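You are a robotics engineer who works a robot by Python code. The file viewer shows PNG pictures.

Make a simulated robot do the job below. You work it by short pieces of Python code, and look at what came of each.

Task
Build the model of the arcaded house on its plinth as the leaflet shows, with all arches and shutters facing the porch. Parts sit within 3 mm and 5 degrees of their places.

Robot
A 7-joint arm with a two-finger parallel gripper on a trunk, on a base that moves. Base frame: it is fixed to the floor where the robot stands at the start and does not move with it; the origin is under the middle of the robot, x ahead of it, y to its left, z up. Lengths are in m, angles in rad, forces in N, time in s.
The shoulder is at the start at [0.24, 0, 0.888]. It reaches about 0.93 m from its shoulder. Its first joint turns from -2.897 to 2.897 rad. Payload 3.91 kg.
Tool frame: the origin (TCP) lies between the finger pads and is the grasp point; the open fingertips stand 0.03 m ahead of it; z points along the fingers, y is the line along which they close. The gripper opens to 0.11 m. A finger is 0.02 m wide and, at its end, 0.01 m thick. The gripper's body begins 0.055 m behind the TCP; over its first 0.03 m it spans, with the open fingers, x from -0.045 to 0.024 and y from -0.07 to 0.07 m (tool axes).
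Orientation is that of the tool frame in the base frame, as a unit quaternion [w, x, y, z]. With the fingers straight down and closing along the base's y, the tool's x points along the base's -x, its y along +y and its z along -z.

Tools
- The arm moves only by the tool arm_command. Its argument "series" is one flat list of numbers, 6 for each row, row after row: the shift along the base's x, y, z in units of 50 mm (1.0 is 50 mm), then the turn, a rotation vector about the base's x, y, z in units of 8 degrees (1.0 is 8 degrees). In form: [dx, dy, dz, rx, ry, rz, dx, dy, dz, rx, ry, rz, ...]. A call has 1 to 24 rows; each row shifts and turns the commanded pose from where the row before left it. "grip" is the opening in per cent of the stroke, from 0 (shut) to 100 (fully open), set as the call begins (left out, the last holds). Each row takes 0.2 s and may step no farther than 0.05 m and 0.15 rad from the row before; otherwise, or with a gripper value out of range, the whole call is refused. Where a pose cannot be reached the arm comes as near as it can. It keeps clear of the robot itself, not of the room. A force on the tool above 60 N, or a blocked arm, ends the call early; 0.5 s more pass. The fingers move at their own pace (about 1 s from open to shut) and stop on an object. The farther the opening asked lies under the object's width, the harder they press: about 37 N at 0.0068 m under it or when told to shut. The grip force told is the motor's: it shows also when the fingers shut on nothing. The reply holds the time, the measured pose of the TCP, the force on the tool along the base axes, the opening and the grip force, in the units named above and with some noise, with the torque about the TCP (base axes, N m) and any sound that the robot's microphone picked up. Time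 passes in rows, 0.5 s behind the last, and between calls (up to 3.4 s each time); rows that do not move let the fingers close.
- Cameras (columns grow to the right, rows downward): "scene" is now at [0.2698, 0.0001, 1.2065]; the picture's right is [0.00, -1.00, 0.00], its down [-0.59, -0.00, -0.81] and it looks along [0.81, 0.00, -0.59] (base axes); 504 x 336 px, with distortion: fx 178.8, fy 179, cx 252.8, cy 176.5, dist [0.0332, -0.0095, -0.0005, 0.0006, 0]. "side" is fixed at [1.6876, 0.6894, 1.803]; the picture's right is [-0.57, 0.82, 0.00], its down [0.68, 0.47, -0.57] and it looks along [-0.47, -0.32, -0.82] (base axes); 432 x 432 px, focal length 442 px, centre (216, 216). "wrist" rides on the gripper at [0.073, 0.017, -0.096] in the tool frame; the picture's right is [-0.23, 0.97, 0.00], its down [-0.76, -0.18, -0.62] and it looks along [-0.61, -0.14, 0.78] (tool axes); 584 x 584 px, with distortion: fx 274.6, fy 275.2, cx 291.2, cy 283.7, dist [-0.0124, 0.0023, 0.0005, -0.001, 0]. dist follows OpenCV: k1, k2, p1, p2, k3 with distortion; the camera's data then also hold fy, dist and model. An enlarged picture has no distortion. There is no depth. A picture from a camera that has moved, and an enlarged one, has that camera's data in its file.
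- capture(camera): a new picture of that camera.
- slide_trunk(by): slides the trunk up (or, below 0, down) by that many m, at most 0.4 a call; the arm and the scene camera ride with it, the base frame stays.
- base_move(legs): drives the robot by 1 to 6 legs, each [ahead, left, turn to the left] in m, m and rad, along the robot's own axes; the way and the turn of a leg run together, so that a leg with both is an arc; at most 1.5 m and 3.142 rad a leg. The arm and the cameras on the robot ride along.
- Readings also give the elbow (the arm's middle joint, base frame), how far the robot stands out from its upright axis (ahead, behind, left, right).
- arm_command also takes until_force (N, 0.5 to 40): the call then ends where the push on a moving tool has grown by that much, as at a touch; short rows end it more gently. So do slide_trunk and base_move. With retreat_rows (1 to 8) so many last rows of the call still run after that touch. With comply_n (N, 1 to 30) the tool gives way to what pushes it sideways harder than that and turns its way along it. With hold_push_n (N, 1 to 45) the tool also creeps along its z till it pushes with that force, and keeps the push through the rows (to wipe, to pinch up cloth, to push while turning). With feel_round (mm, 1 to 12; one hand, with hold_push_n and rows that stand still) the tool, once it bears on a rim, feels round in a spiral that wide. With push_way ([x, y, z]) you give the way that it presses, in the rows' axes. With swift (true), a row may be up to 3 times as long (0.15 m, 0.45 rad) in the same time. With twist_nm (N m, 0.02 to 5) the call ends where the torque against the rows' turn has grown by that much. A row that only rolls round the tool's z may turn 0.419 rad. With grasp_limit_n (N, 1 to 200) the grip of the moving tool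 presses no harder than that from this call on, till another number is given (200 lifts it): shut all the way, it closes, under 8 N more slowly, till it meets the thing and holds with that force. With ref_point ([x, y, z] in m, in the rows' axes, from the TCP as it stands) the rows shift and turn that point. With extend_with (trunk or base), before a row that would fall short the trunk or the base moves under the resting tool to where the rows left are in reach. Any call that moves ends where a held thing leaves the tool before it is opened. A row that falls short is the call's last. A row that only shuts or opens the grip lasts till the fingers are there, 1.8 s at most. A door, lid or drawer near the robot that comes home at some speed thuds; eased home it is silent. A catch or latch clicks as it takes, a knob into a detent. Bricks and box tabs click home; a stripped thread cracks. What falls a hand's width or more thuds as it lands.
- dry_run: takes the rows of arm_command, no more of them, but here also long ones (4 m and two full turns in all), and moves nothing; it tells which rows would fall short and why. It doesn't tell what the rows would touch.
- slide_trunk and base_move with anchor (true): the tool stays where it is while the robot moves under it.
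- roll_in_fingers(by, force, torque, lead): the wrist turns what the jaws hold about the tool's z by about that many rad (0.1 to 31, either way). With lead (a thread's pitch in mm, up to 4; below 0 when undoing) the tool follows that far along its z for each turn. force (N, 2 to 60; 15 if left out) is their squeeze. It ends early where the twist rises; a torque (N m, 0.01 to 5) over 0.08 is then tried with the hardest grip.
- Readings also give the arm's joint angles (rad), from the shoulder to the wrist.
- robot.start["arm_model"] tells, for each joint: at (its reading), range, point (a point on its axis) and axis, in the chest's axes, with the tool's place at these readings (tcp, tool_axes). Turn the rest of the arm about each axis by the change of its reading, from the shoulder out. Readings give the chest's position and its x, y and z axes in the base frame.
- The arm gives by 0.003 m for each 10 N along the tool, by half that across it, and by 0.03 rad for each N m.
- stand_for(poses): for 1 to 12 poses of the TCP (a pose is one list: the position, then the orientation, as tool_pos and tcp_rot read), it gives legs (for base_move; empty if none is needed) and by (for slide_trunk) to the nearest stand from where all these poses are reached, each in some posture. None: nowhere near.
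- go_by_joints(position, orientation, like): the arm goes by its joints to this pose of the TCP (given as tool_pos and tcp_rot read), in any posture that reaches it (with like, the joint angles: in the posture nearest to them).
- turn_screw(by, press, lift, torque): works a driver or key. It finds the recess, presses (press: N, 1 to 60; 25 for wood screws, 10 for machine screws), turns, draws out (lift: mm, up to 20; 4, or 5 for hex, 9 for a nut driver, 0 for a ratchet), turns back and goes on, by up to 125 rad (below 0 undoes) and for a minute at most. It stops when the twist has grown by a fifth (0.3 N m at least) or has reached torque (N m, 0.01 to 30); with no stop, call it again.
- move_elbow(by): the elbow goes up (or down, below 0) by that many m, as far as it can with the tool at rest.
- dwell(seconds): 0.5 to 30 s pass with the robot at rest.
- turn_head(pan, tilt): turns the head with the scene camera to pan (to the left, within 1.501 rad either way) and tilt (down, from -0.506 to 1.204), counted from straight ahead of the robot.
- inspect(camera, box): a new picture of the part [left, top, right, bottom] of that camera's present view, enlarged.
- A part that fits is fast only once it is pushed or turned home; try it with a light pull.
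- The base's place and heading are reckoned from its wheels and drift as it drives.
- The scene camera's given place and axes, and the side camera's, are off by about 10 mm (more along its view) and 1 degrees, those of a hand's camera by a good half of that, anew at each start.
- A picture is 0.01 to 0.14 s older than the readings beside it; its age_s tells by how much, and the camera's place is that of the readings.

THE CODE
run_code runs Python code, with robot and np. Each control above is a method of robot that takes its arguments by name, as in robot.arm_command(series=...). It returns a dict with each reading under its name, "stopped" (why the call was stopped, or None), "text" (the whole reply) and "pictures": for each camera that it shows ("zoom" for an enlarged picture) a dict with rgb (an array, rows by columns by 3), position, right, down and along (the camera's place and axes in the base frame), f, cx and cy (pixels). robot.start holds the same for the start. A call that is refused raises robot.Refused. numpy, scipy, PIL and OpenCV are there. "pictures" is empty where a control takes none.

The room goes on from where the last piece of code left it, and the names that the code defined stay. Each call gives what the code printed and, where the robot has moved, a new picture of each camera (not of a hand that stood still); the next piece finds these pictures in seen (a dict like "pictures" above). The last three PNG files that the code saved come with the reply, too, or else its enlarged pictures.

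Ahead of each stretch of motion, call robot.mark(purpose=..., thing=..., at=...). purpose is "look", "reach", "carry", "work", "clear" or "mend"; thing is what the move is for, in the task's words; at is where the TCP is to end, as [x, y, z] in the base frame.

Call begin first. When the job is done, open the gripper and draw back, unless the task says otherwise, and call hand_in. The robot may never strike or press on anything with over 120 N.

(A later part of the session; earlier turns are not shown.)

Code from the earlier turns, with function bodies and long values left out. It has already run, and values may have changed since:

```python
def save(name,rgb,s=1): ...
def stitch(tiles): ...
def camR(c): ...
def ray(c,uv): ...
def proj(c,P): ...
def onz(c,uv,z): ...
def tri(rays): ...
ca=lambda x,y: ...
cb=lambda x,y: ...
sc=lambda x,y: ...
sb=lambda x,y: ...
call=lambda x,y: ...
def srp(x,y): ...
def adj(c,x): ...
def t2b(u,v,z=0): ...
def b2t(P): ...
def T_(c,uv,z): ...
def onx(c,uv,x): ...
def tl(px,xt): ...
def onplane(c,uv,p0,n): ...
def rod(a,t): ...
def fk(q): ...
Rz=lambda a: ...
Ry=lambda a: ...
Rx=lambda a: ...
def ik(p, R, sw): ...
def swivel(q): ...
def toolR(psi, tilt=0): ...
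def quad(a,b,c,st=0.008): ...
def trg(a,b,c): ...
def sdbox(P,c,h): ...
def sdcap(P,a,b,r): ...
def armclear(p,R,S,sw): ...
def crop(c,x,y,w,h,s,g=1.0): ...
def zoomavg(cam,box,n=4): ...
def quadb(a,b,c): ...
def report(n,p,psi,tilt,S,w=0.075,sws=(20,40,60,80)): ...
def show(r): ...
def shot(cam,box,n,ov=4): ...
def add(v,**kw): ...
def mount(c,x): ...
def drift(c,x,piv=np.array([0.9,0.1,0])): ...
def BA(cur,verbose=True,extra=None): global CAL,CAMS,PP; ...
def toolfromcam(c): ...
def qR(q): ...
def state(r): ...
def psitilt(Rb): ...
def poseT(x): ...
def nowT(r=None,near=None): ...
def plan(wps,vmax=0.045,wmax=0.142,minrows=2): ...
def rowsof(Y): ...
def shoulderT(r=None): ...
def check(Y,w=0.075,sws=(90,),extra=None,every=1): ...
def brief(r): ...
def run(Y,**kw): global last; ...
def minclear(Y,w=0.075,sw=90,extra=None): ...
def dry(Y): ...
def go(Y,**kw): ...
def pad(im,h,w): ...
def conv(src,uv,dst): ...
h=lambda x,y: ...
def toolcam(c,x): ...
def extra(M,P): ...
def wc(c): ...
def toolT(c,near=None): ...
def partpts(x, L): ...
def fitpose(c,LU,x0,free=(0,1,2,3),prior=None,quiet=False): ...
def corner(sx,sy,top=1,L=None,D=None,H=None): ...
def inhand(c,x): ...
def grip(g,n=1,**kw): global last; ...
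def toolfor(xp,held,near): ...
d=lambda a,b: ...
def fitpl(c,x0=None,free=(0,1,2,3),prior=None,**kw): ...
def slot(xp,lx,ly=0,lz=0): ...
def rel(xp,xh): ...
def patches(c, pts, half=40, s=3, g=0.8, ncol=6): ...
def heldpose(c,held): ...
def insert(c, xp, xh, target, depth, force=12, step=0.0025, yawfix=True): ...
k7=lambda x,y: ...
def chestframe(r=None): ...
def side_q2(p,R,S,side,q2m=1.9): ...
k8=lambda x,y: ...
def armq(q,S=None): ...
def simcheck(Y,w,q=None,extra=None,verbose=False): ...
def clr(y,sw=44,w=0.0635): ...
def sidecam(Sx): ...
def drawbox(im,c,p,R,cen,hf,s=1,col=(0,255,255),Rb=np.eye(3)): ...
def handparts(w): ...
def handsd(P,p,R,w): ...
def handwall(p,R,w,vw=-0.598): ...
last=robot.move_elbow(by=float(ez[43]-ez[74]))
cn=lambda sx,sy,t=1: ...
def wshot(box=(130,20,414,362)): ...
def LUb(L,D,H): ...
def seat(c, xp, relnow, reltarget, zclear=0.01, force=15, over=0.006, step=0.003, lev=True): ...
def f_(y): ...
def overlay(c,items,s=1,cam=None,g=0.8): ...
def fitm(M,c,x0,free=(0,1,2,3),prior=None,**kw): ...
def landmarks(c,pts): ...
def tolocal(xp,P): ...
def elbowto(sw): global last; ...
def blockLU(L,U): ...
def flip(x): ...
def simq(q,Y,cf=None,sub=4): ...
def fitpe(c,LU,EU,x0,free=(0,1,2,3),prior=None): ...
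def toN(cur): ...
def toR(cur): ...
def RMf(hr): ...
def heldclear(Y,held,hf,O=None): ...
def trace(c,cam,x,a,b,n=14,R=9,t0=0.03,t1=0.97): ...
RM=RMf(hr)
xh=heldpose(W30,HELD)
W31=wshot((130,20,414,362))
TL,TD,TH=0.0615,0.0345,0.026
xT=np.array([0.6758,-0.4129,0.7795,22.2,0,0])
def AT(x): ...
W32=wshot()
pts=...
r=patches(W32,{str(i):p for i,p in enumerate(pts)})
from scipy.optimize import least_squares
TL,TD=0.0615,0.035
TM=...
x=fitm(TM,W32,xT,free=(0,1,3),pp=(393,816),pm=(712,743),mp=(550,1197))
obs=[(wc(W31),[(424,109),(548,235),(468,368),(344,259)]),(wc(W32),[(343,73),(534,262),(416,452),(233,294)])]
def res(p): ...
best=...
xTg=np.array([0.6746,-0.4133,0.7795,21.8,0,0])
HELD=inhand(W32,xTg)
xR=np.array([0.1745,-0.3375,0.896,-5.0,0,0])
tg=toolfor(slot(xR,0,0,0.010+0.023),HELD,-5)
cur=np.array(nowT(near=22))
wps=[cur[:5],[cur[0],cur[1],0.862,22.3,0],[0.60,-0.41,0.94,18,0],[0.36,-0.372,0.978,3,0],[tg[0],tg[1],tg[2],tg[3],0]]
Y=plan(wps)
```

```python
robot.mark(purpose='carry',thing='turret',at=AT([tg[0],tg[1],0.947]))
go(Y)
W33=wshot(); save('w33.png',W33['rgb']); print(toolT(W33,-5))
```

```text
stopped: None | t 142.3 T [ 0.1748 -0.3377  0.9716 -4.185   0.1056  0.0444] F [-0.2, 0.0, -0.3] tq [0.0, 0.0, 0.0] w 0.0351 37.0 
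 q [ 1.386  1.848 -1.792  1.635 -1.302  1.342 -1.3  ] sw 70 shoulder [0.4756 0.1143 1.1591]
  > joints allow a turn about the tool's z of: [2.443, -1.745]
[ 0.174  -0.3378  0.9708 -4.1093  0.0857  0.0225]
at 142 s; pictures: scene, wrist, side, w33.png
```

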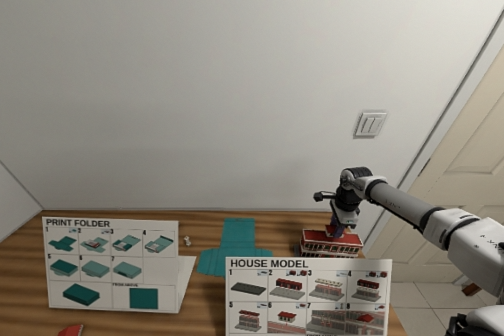

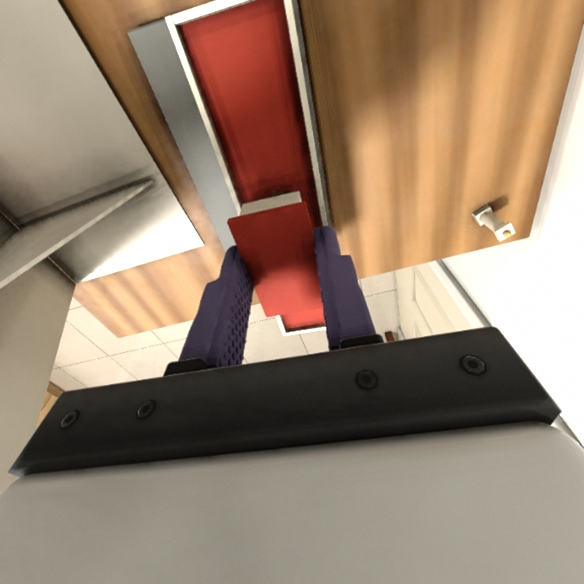

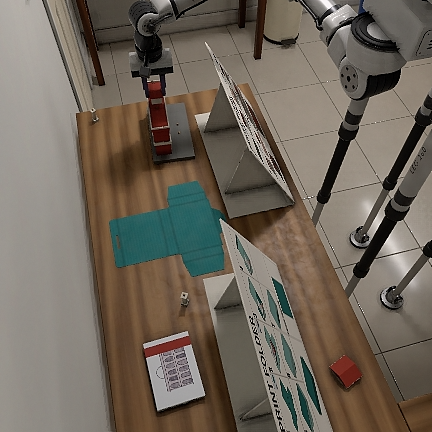

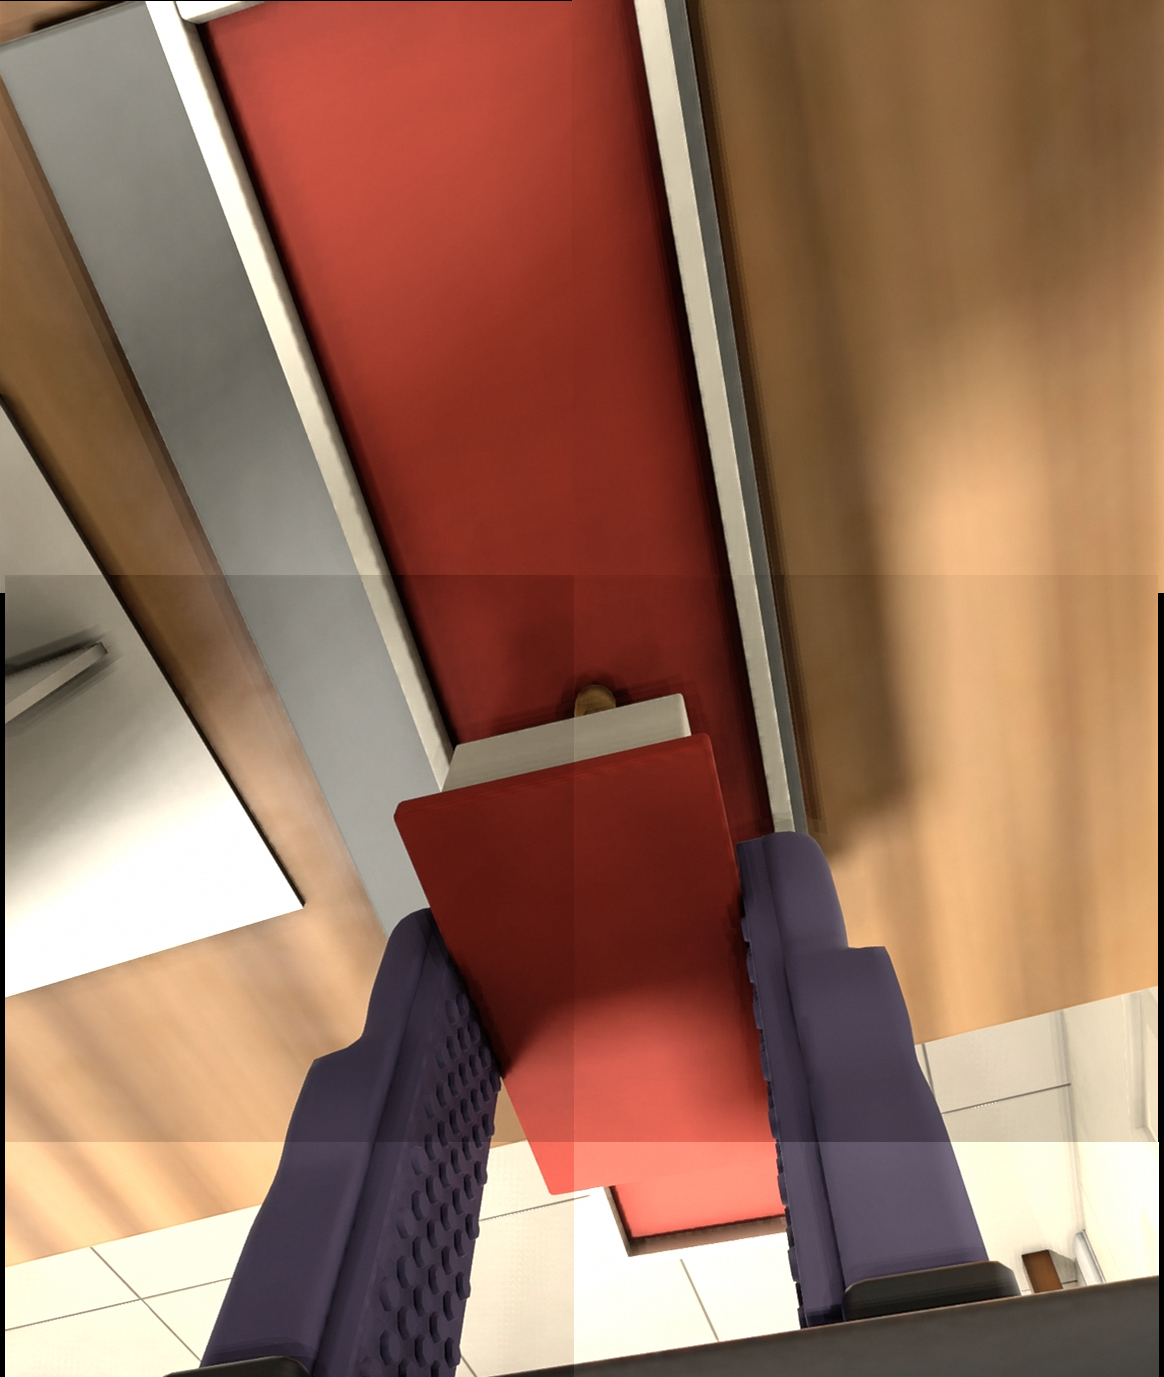

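```python
W34=wshot((110,0,394,342)); print(W34['rgb'].shape, toolT(W34,-5))
W34c=wshot((455,180,545,260)); save('c1.png',W34c['rgb'],2)
ms={k:proj(wc(W34),partpts(xR,np.array([RM[k]])))[0] for k in RM}; print(ms)
save('w34.png',W34['rgb'])
```

```text
(1379, 1166, 3) [ 0.174  -0.3378  0.9708 -4.1093  0.0857  0.0225]
{'r1': array([723.4144, 998.6275]), 'r2': array([669.3394, 794.8108]), 'pp': array([215.2225,  75.6931]), 'mp': array([ 692.5211, 1350.2136]), 'mm': array([ 932.2783, 1313.3219]), 'pm': array([710.1086, -88.0279])}
at 142 s; pictures: c1.png, w34.png
```

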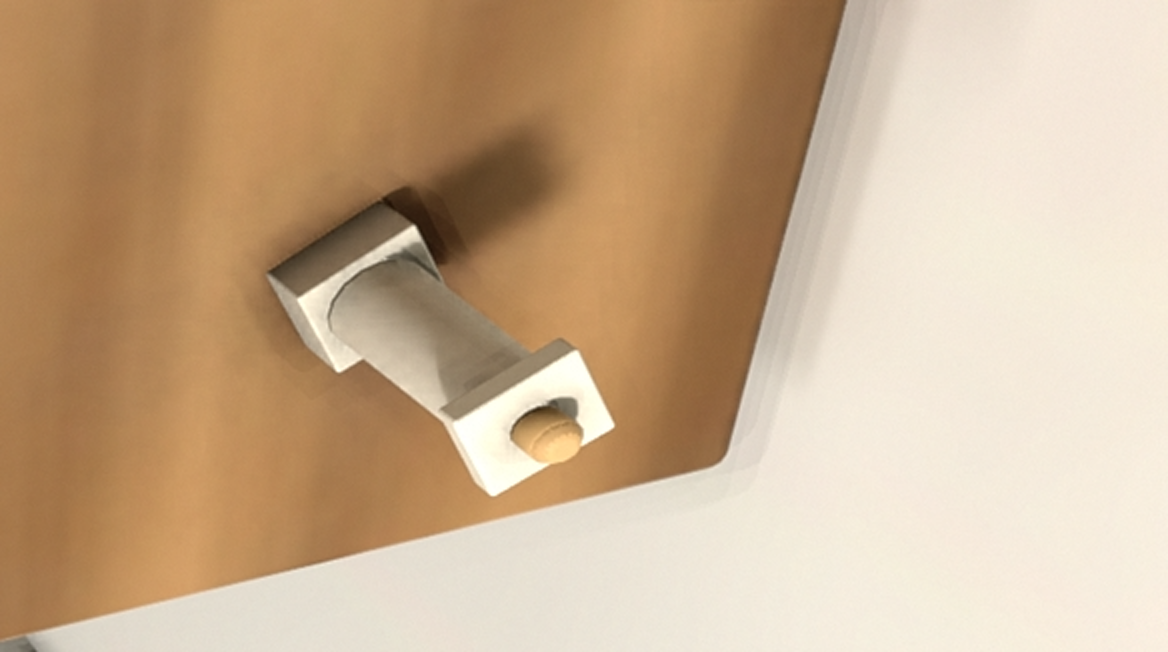

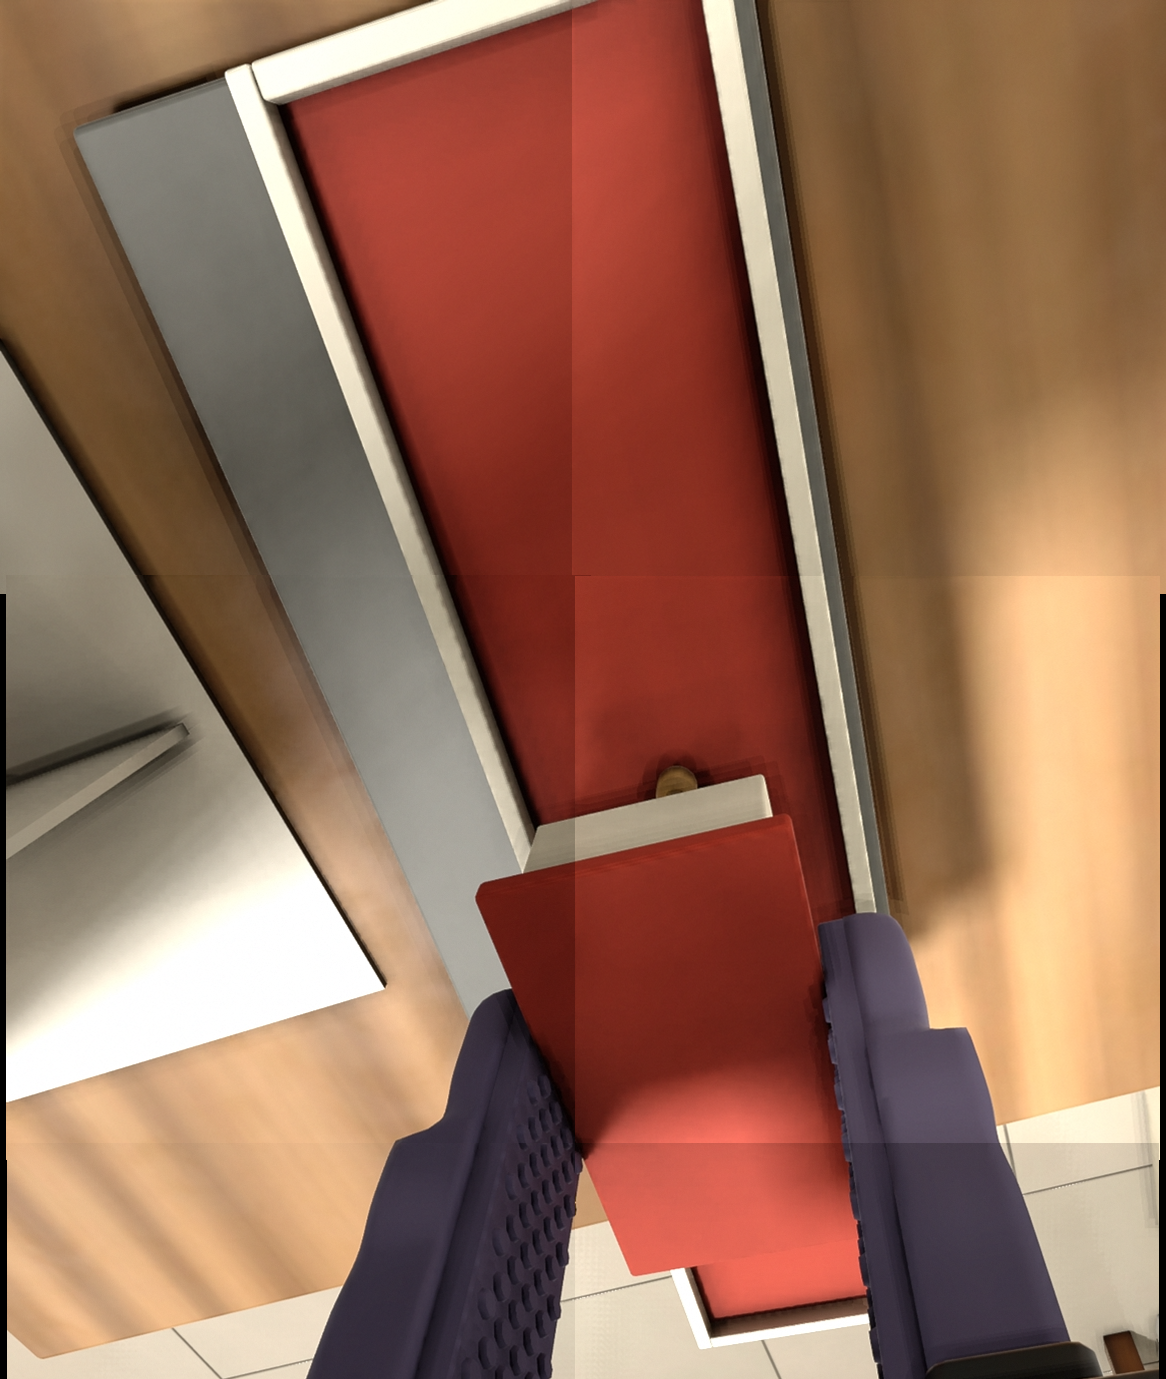

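```python
r=patches(W34,dict(pp=(224,72),mp=(700,1349),e1=(736,15),e2=(875,900),e3=(370,470),e4=(515,860),peg=(676,786),e5=(440,2),e6=(850,1327),tpp=(474,897),tpm=(793,825),tmp=(632,1277)))
save('p.png',r)
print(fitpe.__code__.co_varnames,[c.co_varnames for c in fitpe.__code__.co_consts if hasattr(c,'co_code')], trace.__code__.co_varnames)
```

```text
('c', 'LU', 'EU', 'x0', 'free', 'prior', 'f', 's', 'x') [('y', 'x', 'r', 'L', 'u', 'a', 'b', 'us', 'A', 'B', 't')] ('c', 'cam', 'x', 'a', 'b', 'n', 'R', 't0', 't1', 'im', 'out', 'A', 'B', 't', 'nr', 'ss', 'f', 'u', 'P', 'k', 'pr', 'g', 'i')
at 142 s; pictures: p.png
```

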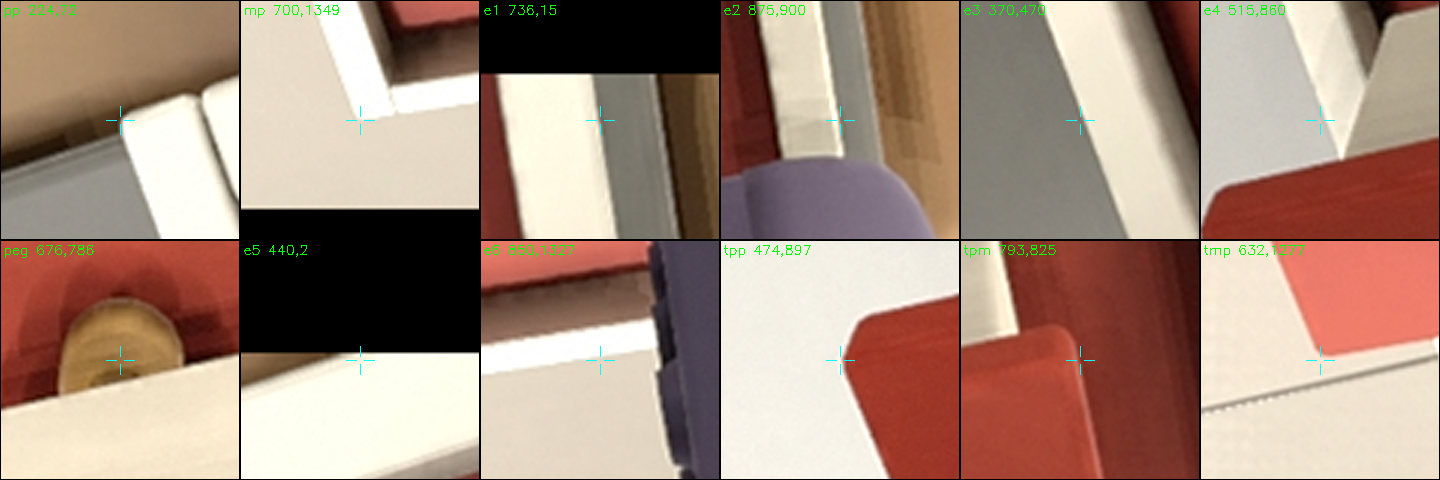

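```python
c=wc(W34)
LU=[(RM['pp'],(223.5,71)),(RM['mp'],(700,1349.5))]
EU=[(RM['pp'],RM['mp'],[(371,470),(517.5,860)]),(RM['pm'],RM['mm'],[(736.5,15),(874,900)]),(RM['pp'],RM['pm'],[(432,2)]),(RM['mp'],RM['mm'],[(850,1324.5)])]
xr=fitpe(c,LU,EU,xR); print(xr)
xr2=fitpe(c,LU,EU,xR,free=(0,1,2,3,4,5)); print(xr2)
print('peg',proj(c,partpts(xr,np.array([RM['r2'],(0.01795,0,0.010),(0.01795,0,0.017)]))))
xh=heldpose(W34,HELD); print(xh)
print(proj(c,partpts(xh,np.array([TM[k] for k in ['pp','pm','mp','bpp','bpm']]))))
xh2=fitm(TM,W34,xh,free=(0,1,3),pp=(474.5,897),pm=(793,824),mp=(632,1276.5))
print(rel(xr,xh),rel(xr,xh2))
for uv in [(540,826),(765,774)]: print(tolocal(xr,onz(c,uv,xh[2]))*1000)
```

```text
Traceback (most recent call last):
  File "code111", line 4, in <module>
    xr=fitpe(c,LU,EU,xR); print(xr)
  File "code74", line 11, in fitpe
    s=least_squares(f,x0[free],x_scale=np.array([.001]*3+[1]*3)[free]); x=x0.copy();x[free]=s.x
  File "code74", line 6, in f
    for (a,b),us in EU:
        ^^^^^^^^
ValueError: too many values to unpack (expected 2)
at 142 s; pictures: none, as the robot has not moved
```

```python
EU=[((a,b),u) for a,b,u in EU]
xr=fitpe(c,LU,EU,xR); print(xr)
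xr2=fitpe(c,LU,EU,xR,free=(0,1,2,3,4,5)); print(xr2)
print('peg',proj(c,partpts(xr,np.array([RM['r2'],(0.01795,0,0.010),(0.01795,0,0.017)]))))
xh=heldpose(W34,HELD); print(xh)
print(proj(c,partpts(xh,np.array([TM[k] for k in ['pp','pm','mp','bpp','bpm']]))))
xh2=fitm(TM,W34,xh,free=(0,1,3),pp=(474.5,897),pm=(793,824),mp=(632,1276.5))
print(rel(xr,xh),rel(xr,xh2))
for uv in [(540,826),(765,774)]: print(T_(c,uv,xh[2]), rel(xr,np.r_[T_(c,uv,xh[2]),0]))
```

```text
fit [ 0.1746 -0.3387  0.896  -4.8404  0.      0.    ] res [-0.2  0.6 -0.8 -0.8 -0.7  0.4  0.2 -0.9 -0.4  0.7]
[ 0.1746 -0.3387  0.896  -4.8404  0.      0.    ]
fit [ 0.1746 -0.3386  0.8958 -4.8351  0.0505  0.8047] res [-0.3  0.2 -0.7  0.  -0.7  0.5  0.2 -0.9 -0.1 -0.1]
[ 0.1746 -0.3386  0.8958 -4.8351  0.0505  0.8047]
peg [[676.777  791.8595]
 [677.375  784.4969]
 [675.9025 802.6272]]
[ 0.1729 -0.338   0.9301 -4.729   0.1879 -0.2102]
[[ 477.2339  893.7562]
 [ 789.8759  825.1952]
 [ 632.6833 1276.2273]
 [ 547.3021  820.5701]
 [ 758.2178  772.7123]]
fit [ 0.1729 -0.338   0.9301 -4.7009  0.1879 -0.2102] res [ 2.8 -2.6 -3.3  1.8  0.8  0.1]
[-1.6786  0.5979 34.1232  0.1114  0.1879 -0.2102] [-1.7459  0.6099 34.1232  0.1395  0.1879 -0.2102]
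[ 0.2012 -0.3252  0.9301] [25.3599 15.778  34.1232  4.8404  0.      0.    ]
[ 0.1988 -0.355   0.9301] [ 25.5101 -14.1526  34.1232   4.8404   0.       0.    ]
at 142 s; pictures: none, as the robot has not moved
```

```python
rn=np.array([-1.8,0.7,34.1,0.1,0.19,-0.2])
seat(W34,xr,rn,[0,0,10.0],force=12,over=0.006)
W35=wshot((110,0,394,342)); save('w35.png',W35['rgb']); print(toolT(W35,-5))
```

```text
stopped: stopped in row 10: the force on the tool changed by as much as was asked; the commanded pose now lies on the row's line, as far along as the tool got | t 145.2 T [ 0.1762 -0.3388  0.9461 -4.2907  0.      0.    ] F [0.3, -1.1, 2.6] tq [0.01, -0.02, 0.0] w 0.0351 36.9 
 q [ 1.374  1.815 -1.826  1.637 -1.335  1.309 -1.286] sw 70 shoulder [0.4756 0.1144 1.159 ]
  > joints allow a turn about the tool's z of: [4.363, -1.745]
  > stopped in row 10: the force on the tool changed by as much as was asked; the commanded pose now lies on the row's line, as far along as the tool got
rows 10 sank mm 25.5 expected 24.1
[ 0.1768 -0.338   0.9471 -4.1478  0.0061  0.1199]
at 145 s; pictures: scene, wrist, side, w35.png
```

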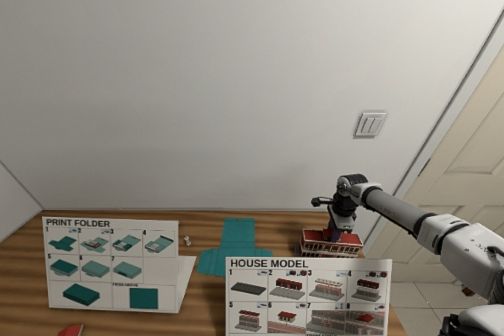

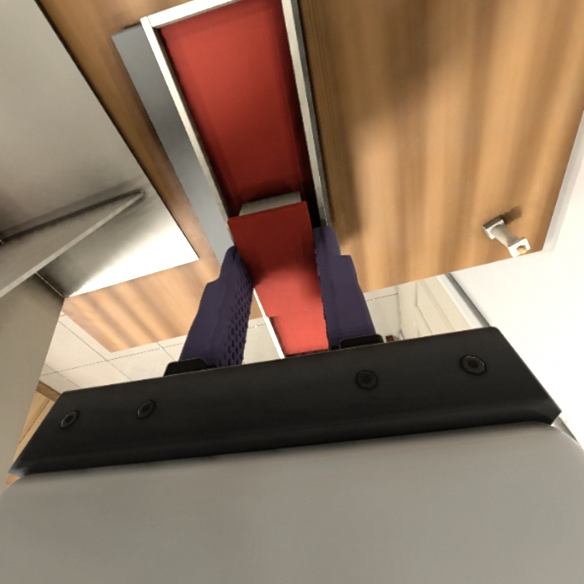

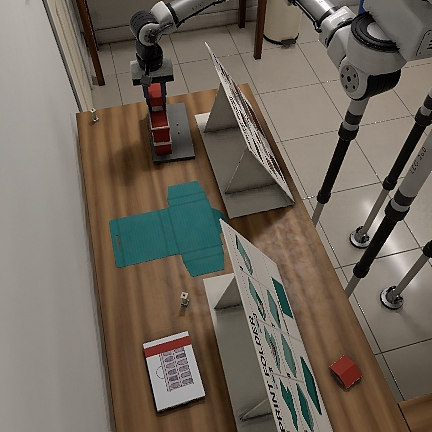

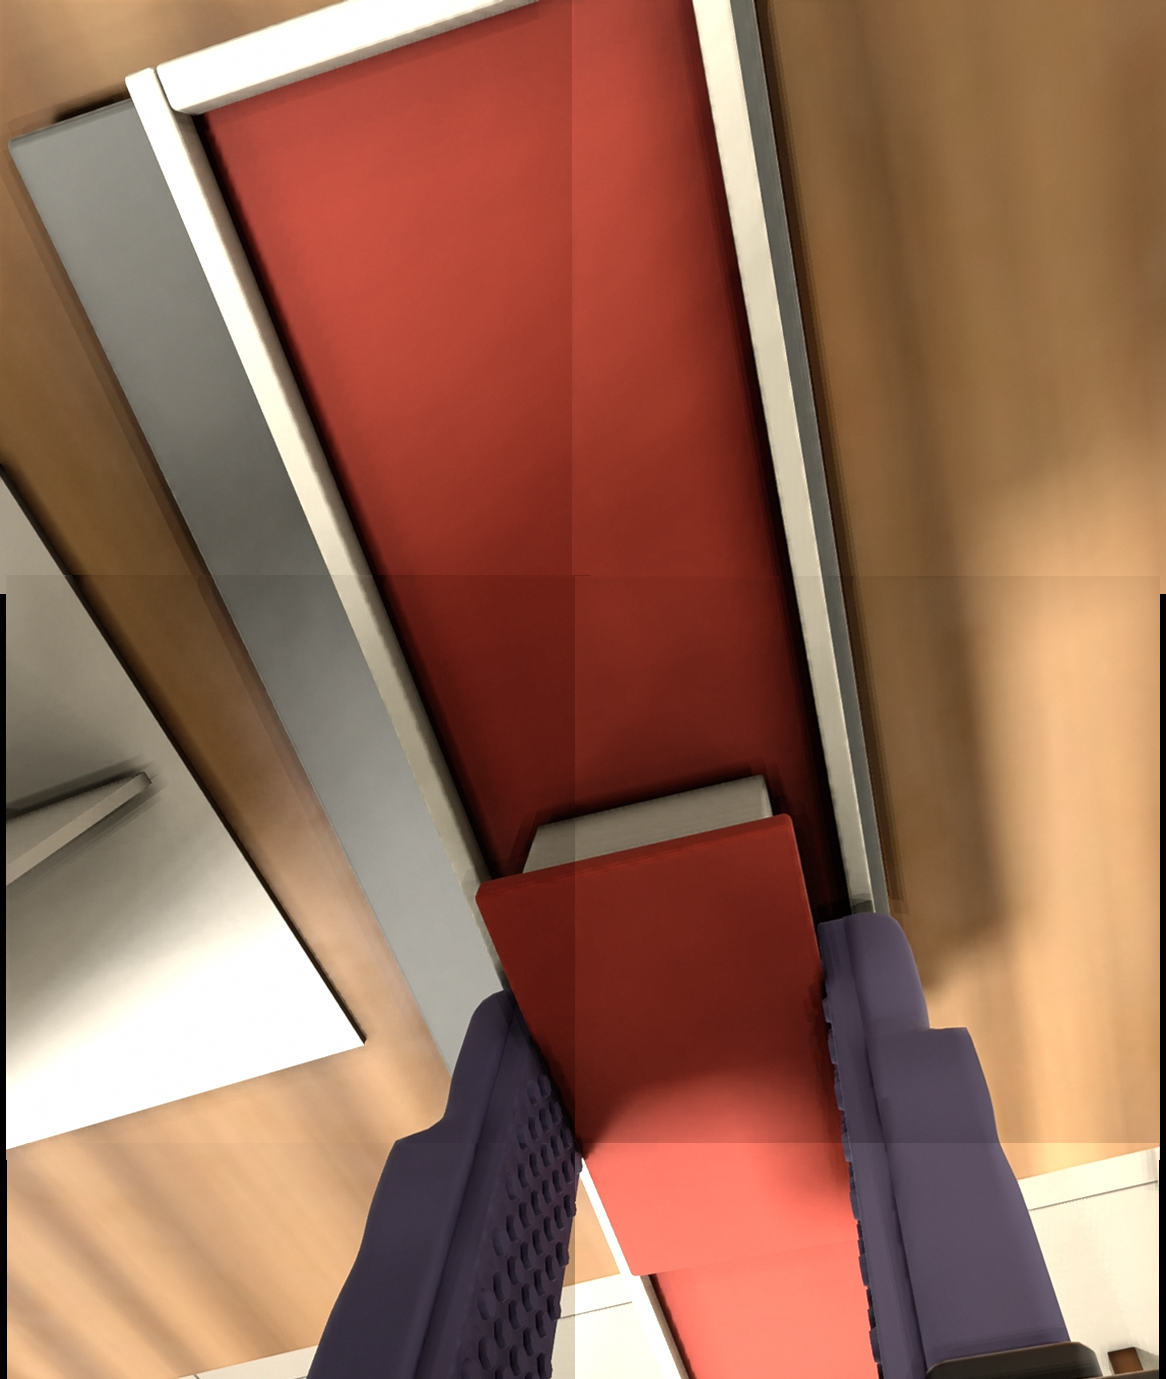

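```python
c=wc(W35)
x0=xr.copy()
EU=[]
for a,b,t0,t1 in [('pp','mp',0.03,0.36),('pm','mm',0.08,0.42),('pp','pm',0.1,0.5)]:
    us=trace(W35,c,x0,RM[a],RM[b],t0=t0,t1=t1); EU.append(((RM[a],RM[b]),us))
xr3=fitpe(c,[(RM['pp'],(124.5,78))],EU,x0)
print(rel(xr3,heldpose(W35,HELD)))
# column 1
c1=wc(W34c); print(W34c['rgb'].shape)
cap=np.array([(452,419),(579,349),(615,426),(493,497)])/2
print([T_(c1,uv,0.7795+0.0452).round(4) for uv in cap])
base=np.array([(267,273),(383,200)])/2
print([T_(c1,uv,0.7795).round(4) for uv in base])
for h in [0.006,0.008,0.010]: print(h,[T_(c1,uv,0.7795+h).round(4) for uv in np.array([(299,296),(416,224),(338,373)])/2])
for h in [0.040,0.041,0.042]: print(h,[T_(c1,uv,0.7795+h).round(4) for uv in np.array([(439,409),(563,339)])/2])
```

```text
Traceback (most recent call last):
  File "code114", line 6, in <module>
    xr3=fitpe(c,[(RM['pp'],(124.5,78))],EU,x0)
  File "code74", line 11, in fitpe
    s=least_squares(f,x0[free],x_scale=np.array([.001]*3+[1]*3)[free]); x=x0.copy();x[free]=s.x
  File "code74", line 10, in f
    return np.array(r)
           ~~~~~~~~^^^
ValueError: setting an array element with a sequence. The requested array has an inhomogeneous shape after 1 dimensions. The detected shape was (39,) + inhomogeneous part.
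at 145 s; pictures: none, as the robot has not moved
```

```python
print(EU[0][1])
EU2=[e[1] if (len(e[1])==2) else e for e in EU]
xr3=fitpe(c,[(RM['pp'],(124.5,78))],EU2,x0)
print(rel(xr3,heldpose(W35,HELD)))
c1=wc(W34c); print(W34c['rgb'].shape)
cap=np.array([(452,419),(579,349),(615,426),(493,497)])/2
print([T_(c1,uv,0.7795+0.0452).round(4) for uv in cap])
base=np.array([(267,273),(383,200)])/2
print([T_(c1,uv,0.7795).round(4) for uv in base])
for h in [0.006,0.008,0.010]: print(h,[T_(c1,uv,0.7795+h).round(4) for uv in np.array([(299,296),(416,224),(338,373)])/2])
for h in [0.040,0.041,0.042]: print(h,[T_(c1,uv,0.7795+h).round(4) for uv in np.array([(439,409),(563,339)])/2])
```

```text
[(array([189.8808, 168.0405]), np.float64(-9.0)), (array([219.2259, 240.1657]), np.float64(-9.0)), (array([246.8013, 307.9413]), np.float64(-9.0)), (array([272.7625, 371.7494]), np.float64(-9.0)), (array([297.2471, 431.9283]), np.float64(-9.0)), (array([320.3776, 488.7792]), np.float64(-9.0)), (array([342.2634, 542.5707]), np.float64(-9.0)), (array([363.0022, 593.5432]), np.float64(-9.0)), (array([382.682 , 641.9128]), np.float64(-9.0)), (array([401.3819, 687.8738]), np.float64(-9.0)), (array([418.9416, 731.6959]), np.float64(-8.75)), (array([436.1206, 773.2555]), np.float64(-9.0)), (array([452.2827, 812.9793]), np.float64(-9.0)), (array([467.2498, 851.0927]), np.float64(-8.5))]
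Traceback (most recent call last):
  File "code115", line 3, in <module>
    xr3=fitpe(c,[(RM['pp'],(124.5,78))],EU2,x0)
  File "code74", line 11, in fitpe
    s=least_squares(f,x0[free],x_scale=np.array([.001]*3+[1]*3)[free]); x=x0.copy();x[free]=s.x
  File "code74", line 10, in f
    return np.array(r)
           ~~~~~~~~^^^
ValueError: setting an array element with a sequence. The requested array has an inhomogeneous shape after 1 dimensions. The detected shape was (39,) + inhomogeneous part.
at 145 s; pictures: none, as the robot has not moved
```

```python
x0=fitpe(c,[(RM['pp'],(124.5,78))],[((RM['pm'],RM['mm']),[(730,5),(875,905)]),((RM['pp'],RM['mp']),[(463,862)])],xr,free=(0,1,3))
EU=[]
for a,b,t0,t1 in [('pp','mp',0.03,0.36),('pm','mm',0.12,0.42),('pp','pm',0.1,0.4)]:
    us=trace(W35,c,x0,RM[a],RM[b],t0=t0,t1=t1,n=6); print([round(float(u[1]),1) for u in us]); EU.append(((RM[a],RM[b]),[u[0] for u in us]))
xr3=fitpe(c,[(RM['pp'],(124.5,78))],EU,x0)
print(rel(xr3,heldpose(W35,HELD)))
c1=wc(W34c); print(W34c['rgb'].shape)
cap=np.array([(452,419),(579,349),(615,426),(493,497)])/2
print([T_(c1,uv,0.7795+0.0452).round(4) for uv in cap])
base=np.array([(267,273),(383,200)])/2
print([T_(c1,uv,0.7795).round(4) for uv in base])
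for h in [0.006,0.008,0.010]: print(h,[T_(c1,uv,0.7795+h).round(4) for uv in np.array([(299,296),(416,224),(338,373)])/2])
for h in [0.040,0.041,0.042]: print(h,[T_(c1,uv,0.7795+h).round(4) for uv in np.array([(439,409),(563,339)])/2])
```

```text
fit [ 0.1754 -0.3384  0.896  -4.2433  0.      0.    ] res [ 1.6 -0.7  1.1 -4.3  5.4]
[3.5, 4.5, 5.2, 5.8, 6.2, -9.0]
[0.5, 1.5, 2.5, 3.5, 4.2, 5.0]
[-1.2, -0.8, -0.2, 1.0]
fit [ 0.1754 -0.3381  0.896  -4.2742  0.      0.    ] res [-1.4  0.1 -0.5 -1.6 -2.5 -3.1 -3.7 11.4  2.5  1.3  0.2 -0.9 -1.7 -2.6  1.   0.5  0.1 -1.2]
[ 0.3696 -0.0408 10.3928 -0.4931  0.1093 -0.112 ]
(326, 584, 3)
[array([ 0.0622, -0.5215,  0.8247]), array([ 0.068 , -0.5351,  0.8247]), array([ 0.0547, -0.5415,  0.8247]), array([ 0.0481, -0.5283,  0.8247])]
[array([ 0.0613, -0.5217,  0.7795]), array([ 0.0681, -0.5362,  0.7795])]
0.006 [array([ 0.0601, -0.5231,  0.7855]), array([ 0.0667, -0.5375,  0.7855]), array([ 0.0453, -0.5298,  0.7855])]
0.008 [array([ 0.0614, -0.522 ,  0.7875]), array([ 0.0679, -0.5363,  0.7875]), array([ 0.0468, -0.5286,  0.7875])]
0.01 [array([ 0.0627, -0.5209,  0.7895]), array([ 0.0692, -0.535 ,  0.7895]), array([ 0.0482, -0.5275,  0.7895])]
0.04 [array([ 0.0603, -0.523 ,  0.8195]), array([ 0.0663, -0.5366,  0.8195])]
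0.041 [array([ 0.0611, -0.5224,  0.8205]), array([ 0.067 , -0.5359,  0.8205])]
0.042 [array([ 0.0619, -0.5217,  0.8215]), array([ 0.0678, -0.5352,  0.8215])]
at 145 s; pictures: none, as the robot has not moved
```

```python
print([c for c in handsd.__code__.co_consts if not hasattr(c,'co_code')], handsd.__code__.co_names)
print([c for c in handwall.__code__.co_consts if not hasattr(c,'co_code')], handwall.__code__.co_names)
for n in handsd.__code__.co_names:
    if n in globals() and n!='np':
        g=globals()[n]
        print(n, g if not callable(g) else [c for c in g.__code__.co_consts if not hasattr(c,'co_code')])
a=robot.inspect(camera='scene',box=[305,160,389,260])['pictures']['zoom']; b=robot.inspect(camera='side',box=[118,15,198,125])['pictures']['zoom']
Ha,Hb=a,b
save('a.png',a['rgb'],2); save('b.png',b['rgb'],2); print(a['rgb'].shape,b['rgb'].shape)
```

```text
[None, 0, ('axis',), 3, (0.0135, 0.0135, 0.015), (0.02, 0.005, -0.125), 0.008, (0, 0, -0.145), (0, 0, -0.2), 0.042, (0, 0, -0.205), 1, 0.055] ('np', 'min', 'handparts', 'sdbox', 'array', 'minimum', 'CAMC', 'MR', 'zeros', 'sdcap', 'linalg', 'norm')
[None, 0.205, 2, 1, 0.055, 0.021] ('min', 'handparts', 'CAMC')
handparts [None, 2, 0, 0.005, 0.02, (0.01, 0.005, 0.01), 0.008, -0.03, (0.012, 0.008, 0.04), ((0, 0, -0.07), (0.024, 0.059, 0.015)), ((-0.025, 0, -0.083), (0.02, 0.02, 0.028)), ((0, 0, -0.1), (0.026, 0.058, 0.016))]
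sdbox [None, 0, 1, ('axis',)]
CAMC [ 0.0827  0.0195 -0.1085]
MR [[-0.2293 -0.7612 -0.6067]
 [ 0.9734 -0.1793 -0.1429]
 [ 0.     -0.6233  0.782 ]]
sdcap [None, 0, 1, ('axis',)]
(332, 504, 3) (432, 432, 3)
at 145 s; pictures: a.png, b.png
```

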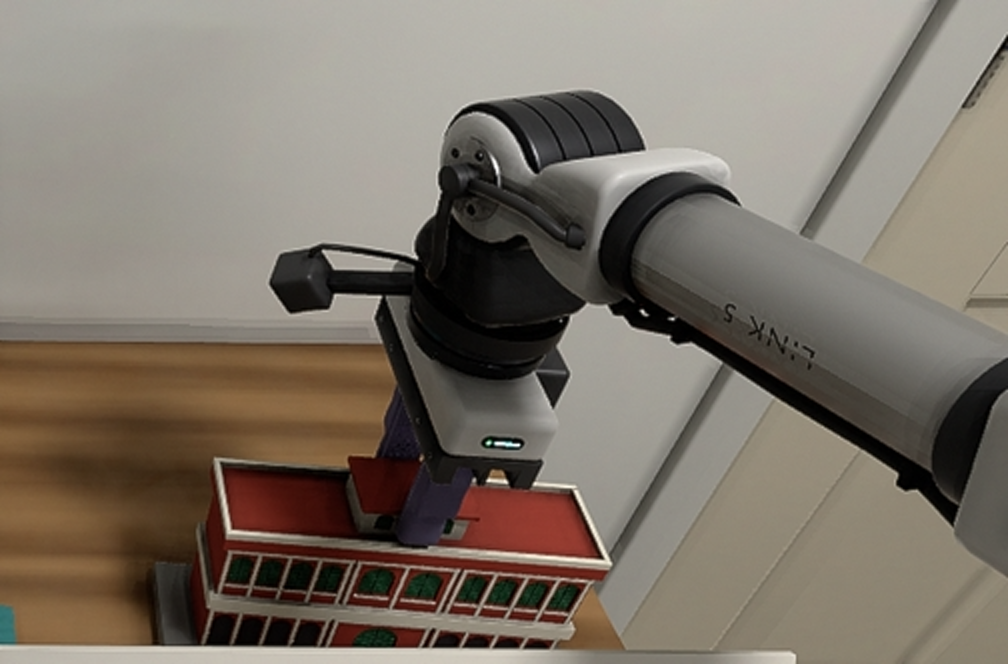

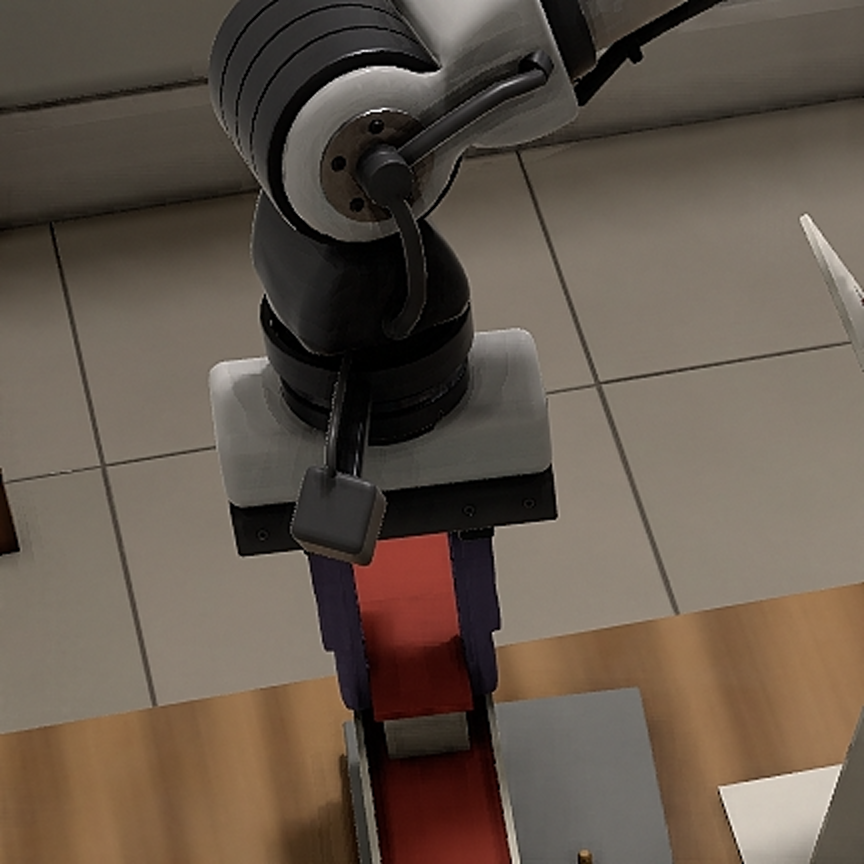

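```python
CH=0.0452
xC1=np.array([0.058,-0.5318,0.7795,24.5,0,0])
XP=np.array([0.175,-0.3375,0.7956,-4.85,0,0])
Q1=slot(XP,-0.019,0.05405,0); Q2=slot(XP,0.019,0.05405,0); print(Q1,Q2)
cur=np.array(nowT(near=-5)); cur[4:]=0
for psi in [-121.4,-31.4]:
    wps=[cur[:5],[cur[0],cur[1],0.985,cur[3],0],[0.33,-0.365,1.0,cur[3]+(psi-cur[3])*0.25,0],[0.62,-0.40,0.95,cur[3]+(psi-cur[3])*0.85,0],[0.7467,-0.3873,0.878,psi,0]]
    Y=plan(wps); qq,o=simcheck(Y,0.045); 
    Y2=plan([Y[-1][:5],[0.7467,-0.3873,0.8447,psi,0]]); qq2,o2=simcheck(Y2,0.045,q=qq[-1])
    Y3=plan([Y2[-1][:5],[0.7467,-0.3873,0.875,psi,0],[0.62,-0.39,0.95,psi+(-95-psi)*0.3,0],[0.35,-0.29,0.97,-95,0],[Q2[0],Q2[1]+0.015,0.94,-95,0]]); qq3,o3=simcheck(Y3,0.015,q=qq2[-1])
    Y4=plan([Y3[-1][:5],[Q2[0],Q2[1],0.88,-95,0],[Q2[0],Q2[1],0.8608,-95,0]]); qq4,o4=simcheck(Y4,0.015,q=qq3[-1],verbose=True)
```

```text
[ 0.1606 -0.282   0.7956 -4.85  ] [ 0.1985 -0.2852  0.7956 -4.85  ]
rows 18 min hand 47 wall 97 arm 48 sw 67..70 end 67 limit 0.25 q end [ 0.2   1.74 -1.96  1.49 -1.36  1.2   1.78]
rows 2 min hand 40 wall 129 arm 32 sw 67..67 end 67 limit 0.43 q end [ 0.18  1.69 -2.    1.47 -1.4   1.16  1.78]
rows 15 min hand 40 wall 119 arm 32 sw 66..72 end 72 limit 0.26 q end [ 1.55  1.81 -1.78  1.91 -1.41  1.3   0.4 ]
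[  0.199  -0.27    0.94  -95.      0.   ] [ 45.9 226.1  72.1  71.8   0.4] [ 1.55  1.81 -1.78  1.91 -1.41  1.3   0.4 ]
[  0.199  -0.279   0.916 -95.      0.   ] [ 58.4 216.8  53.6  72.    0.4] [ 1.52  1.78 -1.82  1.87 -1.44  1.27  0.41]
[  0.199  -0.285   0.879 -95.      0.   ] [ 59.1 211.1  24.6  72.1   0.4] [ 1.48  1.72 -1.88  1.84 -1.5   1.23  0.42]
[  0.199  -0.285   0.861 -95.      0.   ] [ 54.3 211.1   9.4  72.1   0.5] [ 1.47  1.7  -1.91  1.83 -1.53  1.21  0.42]
rows 3 min hand 46 wall 211 arm 9 sw 72..72 end 72 limit 0.35 q end [ 1.47  1.7  -1.91  1.83 -1.53  1.21  0.42]
rows 16 min hand 43 wall 121 arm 46 sw 69..71 end 71 limit 0.26 q end [ 0.21  1.7  -1.91  1.49 -1.41  1.25  0.22]
rows 2 min hand 40 wall 130 arm 31 sw 71..71 end 71 limit 0.47 q end [ 0.2   1.65 -1.94  1.47 -1.45  1.21  0.22]
rows 16 min hand 36 wall 110 arm 31 sw 66..71 end 71 limit 0.24 q end [ 1.55  1.82 -1.79  1.91 -1.4   1.29  0.4 ]
[  0.199  -0.27    0.94  -95.      0.   ] [ 45.9 226.1  72.6  71.3   0.3] [ 1.55  1.82 -1.79  1.91 -1.4   1.29  0.4 ]
[  0.199  -0.279   0.916 -95.      0.   ] [ 58.4 216.8  54.2  71.5   0.4] [ 1.52  1.78 -1.83  1.87 -1.44  1.26  0.41]
[  0.199  -0.285   0.879 -95.      0.   ] [ 59.1 211.1  25.2  71.6   0.4] [ 1.48  1.73 -1.89  1.84 -1.5   1.22  0.42]
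[  0.199  -0.285   0.861 -95.      0.   ] [ 54.3 211.1  10.1  71.6   0.5] [ 1.47  1.7  -1.92  1.83 -1.53  1.2   0.42]
rows 3 min hand 46 wall 211 arm 10 sw 71..72 end 72 limit 0.35 q end [ 1.47  1.7  -1.92  1.83 -1.53  1.2   0.42]
at 145 s; pictures: none, as the robot has not moved
```

```python
print(shoulderT())
print(last['text'])
for S in [(0.4755,0.114,1.159),(0.4755,0.114,1.21),(0.4755,0.114,1.26),(0.33,0.114,1.159),(0.33,0.114,1.21),(0.33,0.114,1.26)]:
    print('S',S)
    try:
        report('q2',np.array([Q2[0],Q2[1],0.8608]),-95,0,np.array(S),w=0.03,sws=(40,50,56,62,70))
    except Exception as e: print(e)
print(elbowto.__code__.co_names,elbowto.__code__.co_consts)
```

```text
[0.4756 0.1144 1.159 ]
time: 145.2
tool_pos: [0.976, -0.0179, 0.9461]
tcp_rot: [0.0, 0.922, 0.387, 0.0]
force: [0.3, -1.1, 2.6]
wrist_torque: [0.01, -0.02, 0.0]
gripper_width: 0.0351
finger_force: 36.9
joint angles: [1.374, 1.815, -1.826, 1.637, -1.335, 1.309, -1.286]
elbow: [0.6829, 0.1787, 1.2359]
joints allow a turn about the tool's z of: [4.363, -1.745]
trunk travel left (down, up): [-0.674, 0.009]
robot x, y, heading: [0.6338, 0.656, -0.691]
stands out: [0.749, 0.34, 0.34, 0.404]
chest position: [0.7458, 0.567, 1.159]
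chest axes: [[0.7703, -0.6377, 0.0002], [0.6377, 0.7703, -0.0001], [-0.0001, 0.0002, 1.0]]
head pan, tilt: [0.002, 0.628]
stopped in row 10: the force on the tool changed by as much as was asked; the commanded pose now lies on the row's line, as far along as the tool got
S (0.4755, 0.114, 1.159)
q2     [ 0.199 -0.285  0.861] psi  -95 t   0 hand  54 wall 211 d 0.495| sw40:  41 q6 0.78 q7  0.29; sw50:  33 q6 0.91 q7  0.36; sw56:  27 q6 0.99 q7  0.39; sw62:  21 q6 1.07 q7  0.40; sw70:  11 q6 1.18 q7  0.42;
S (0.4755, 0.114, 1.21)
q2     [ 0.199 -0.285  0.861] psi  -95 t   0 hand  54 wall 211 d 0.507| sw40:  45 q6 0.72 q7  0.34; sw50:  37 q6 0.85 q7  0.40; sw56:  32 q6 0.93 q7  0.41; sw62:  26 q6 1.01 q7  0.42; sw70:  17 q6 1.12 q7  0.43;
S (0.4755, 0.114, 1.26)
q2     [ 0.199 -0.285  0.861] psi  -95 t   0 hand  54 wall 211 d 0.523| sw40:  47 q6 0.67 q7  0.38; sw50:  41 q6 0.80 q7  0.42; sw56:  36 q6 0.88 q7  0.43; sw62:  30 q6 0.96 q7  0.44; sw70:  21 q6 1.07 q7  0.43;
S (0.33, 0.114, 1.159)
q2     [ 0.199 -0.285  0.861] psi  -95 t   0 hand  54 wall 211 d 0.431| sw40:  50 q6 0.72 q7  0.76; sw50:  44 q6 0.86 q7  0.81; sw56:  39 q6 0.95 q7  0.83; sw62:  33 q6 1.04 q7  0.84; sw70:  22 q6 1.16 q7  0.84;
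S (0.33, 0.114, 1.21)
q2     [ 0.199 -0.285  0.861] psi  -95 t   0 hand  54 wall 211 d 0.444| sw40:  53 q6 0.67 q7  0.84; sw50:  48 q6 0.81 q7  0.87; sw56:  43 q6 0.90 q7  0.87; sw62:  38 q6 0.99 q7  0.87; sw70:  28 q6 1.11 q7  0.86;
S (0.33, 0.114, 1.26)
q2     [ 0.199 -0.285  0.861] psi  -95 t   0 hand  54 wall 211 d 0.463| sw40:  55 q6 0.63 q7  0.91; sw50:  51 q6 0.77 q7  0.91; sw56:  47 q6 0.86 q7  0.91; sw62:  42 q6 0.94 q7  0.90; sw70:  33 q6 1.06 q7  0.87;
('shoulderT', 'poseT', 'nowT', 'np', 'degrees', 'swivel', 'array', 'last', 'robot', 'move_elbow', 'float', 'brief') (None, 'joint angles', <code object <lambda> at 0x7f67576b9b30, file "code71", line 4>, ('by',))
at 145 s; pictures: none, as the robot has not moved
```

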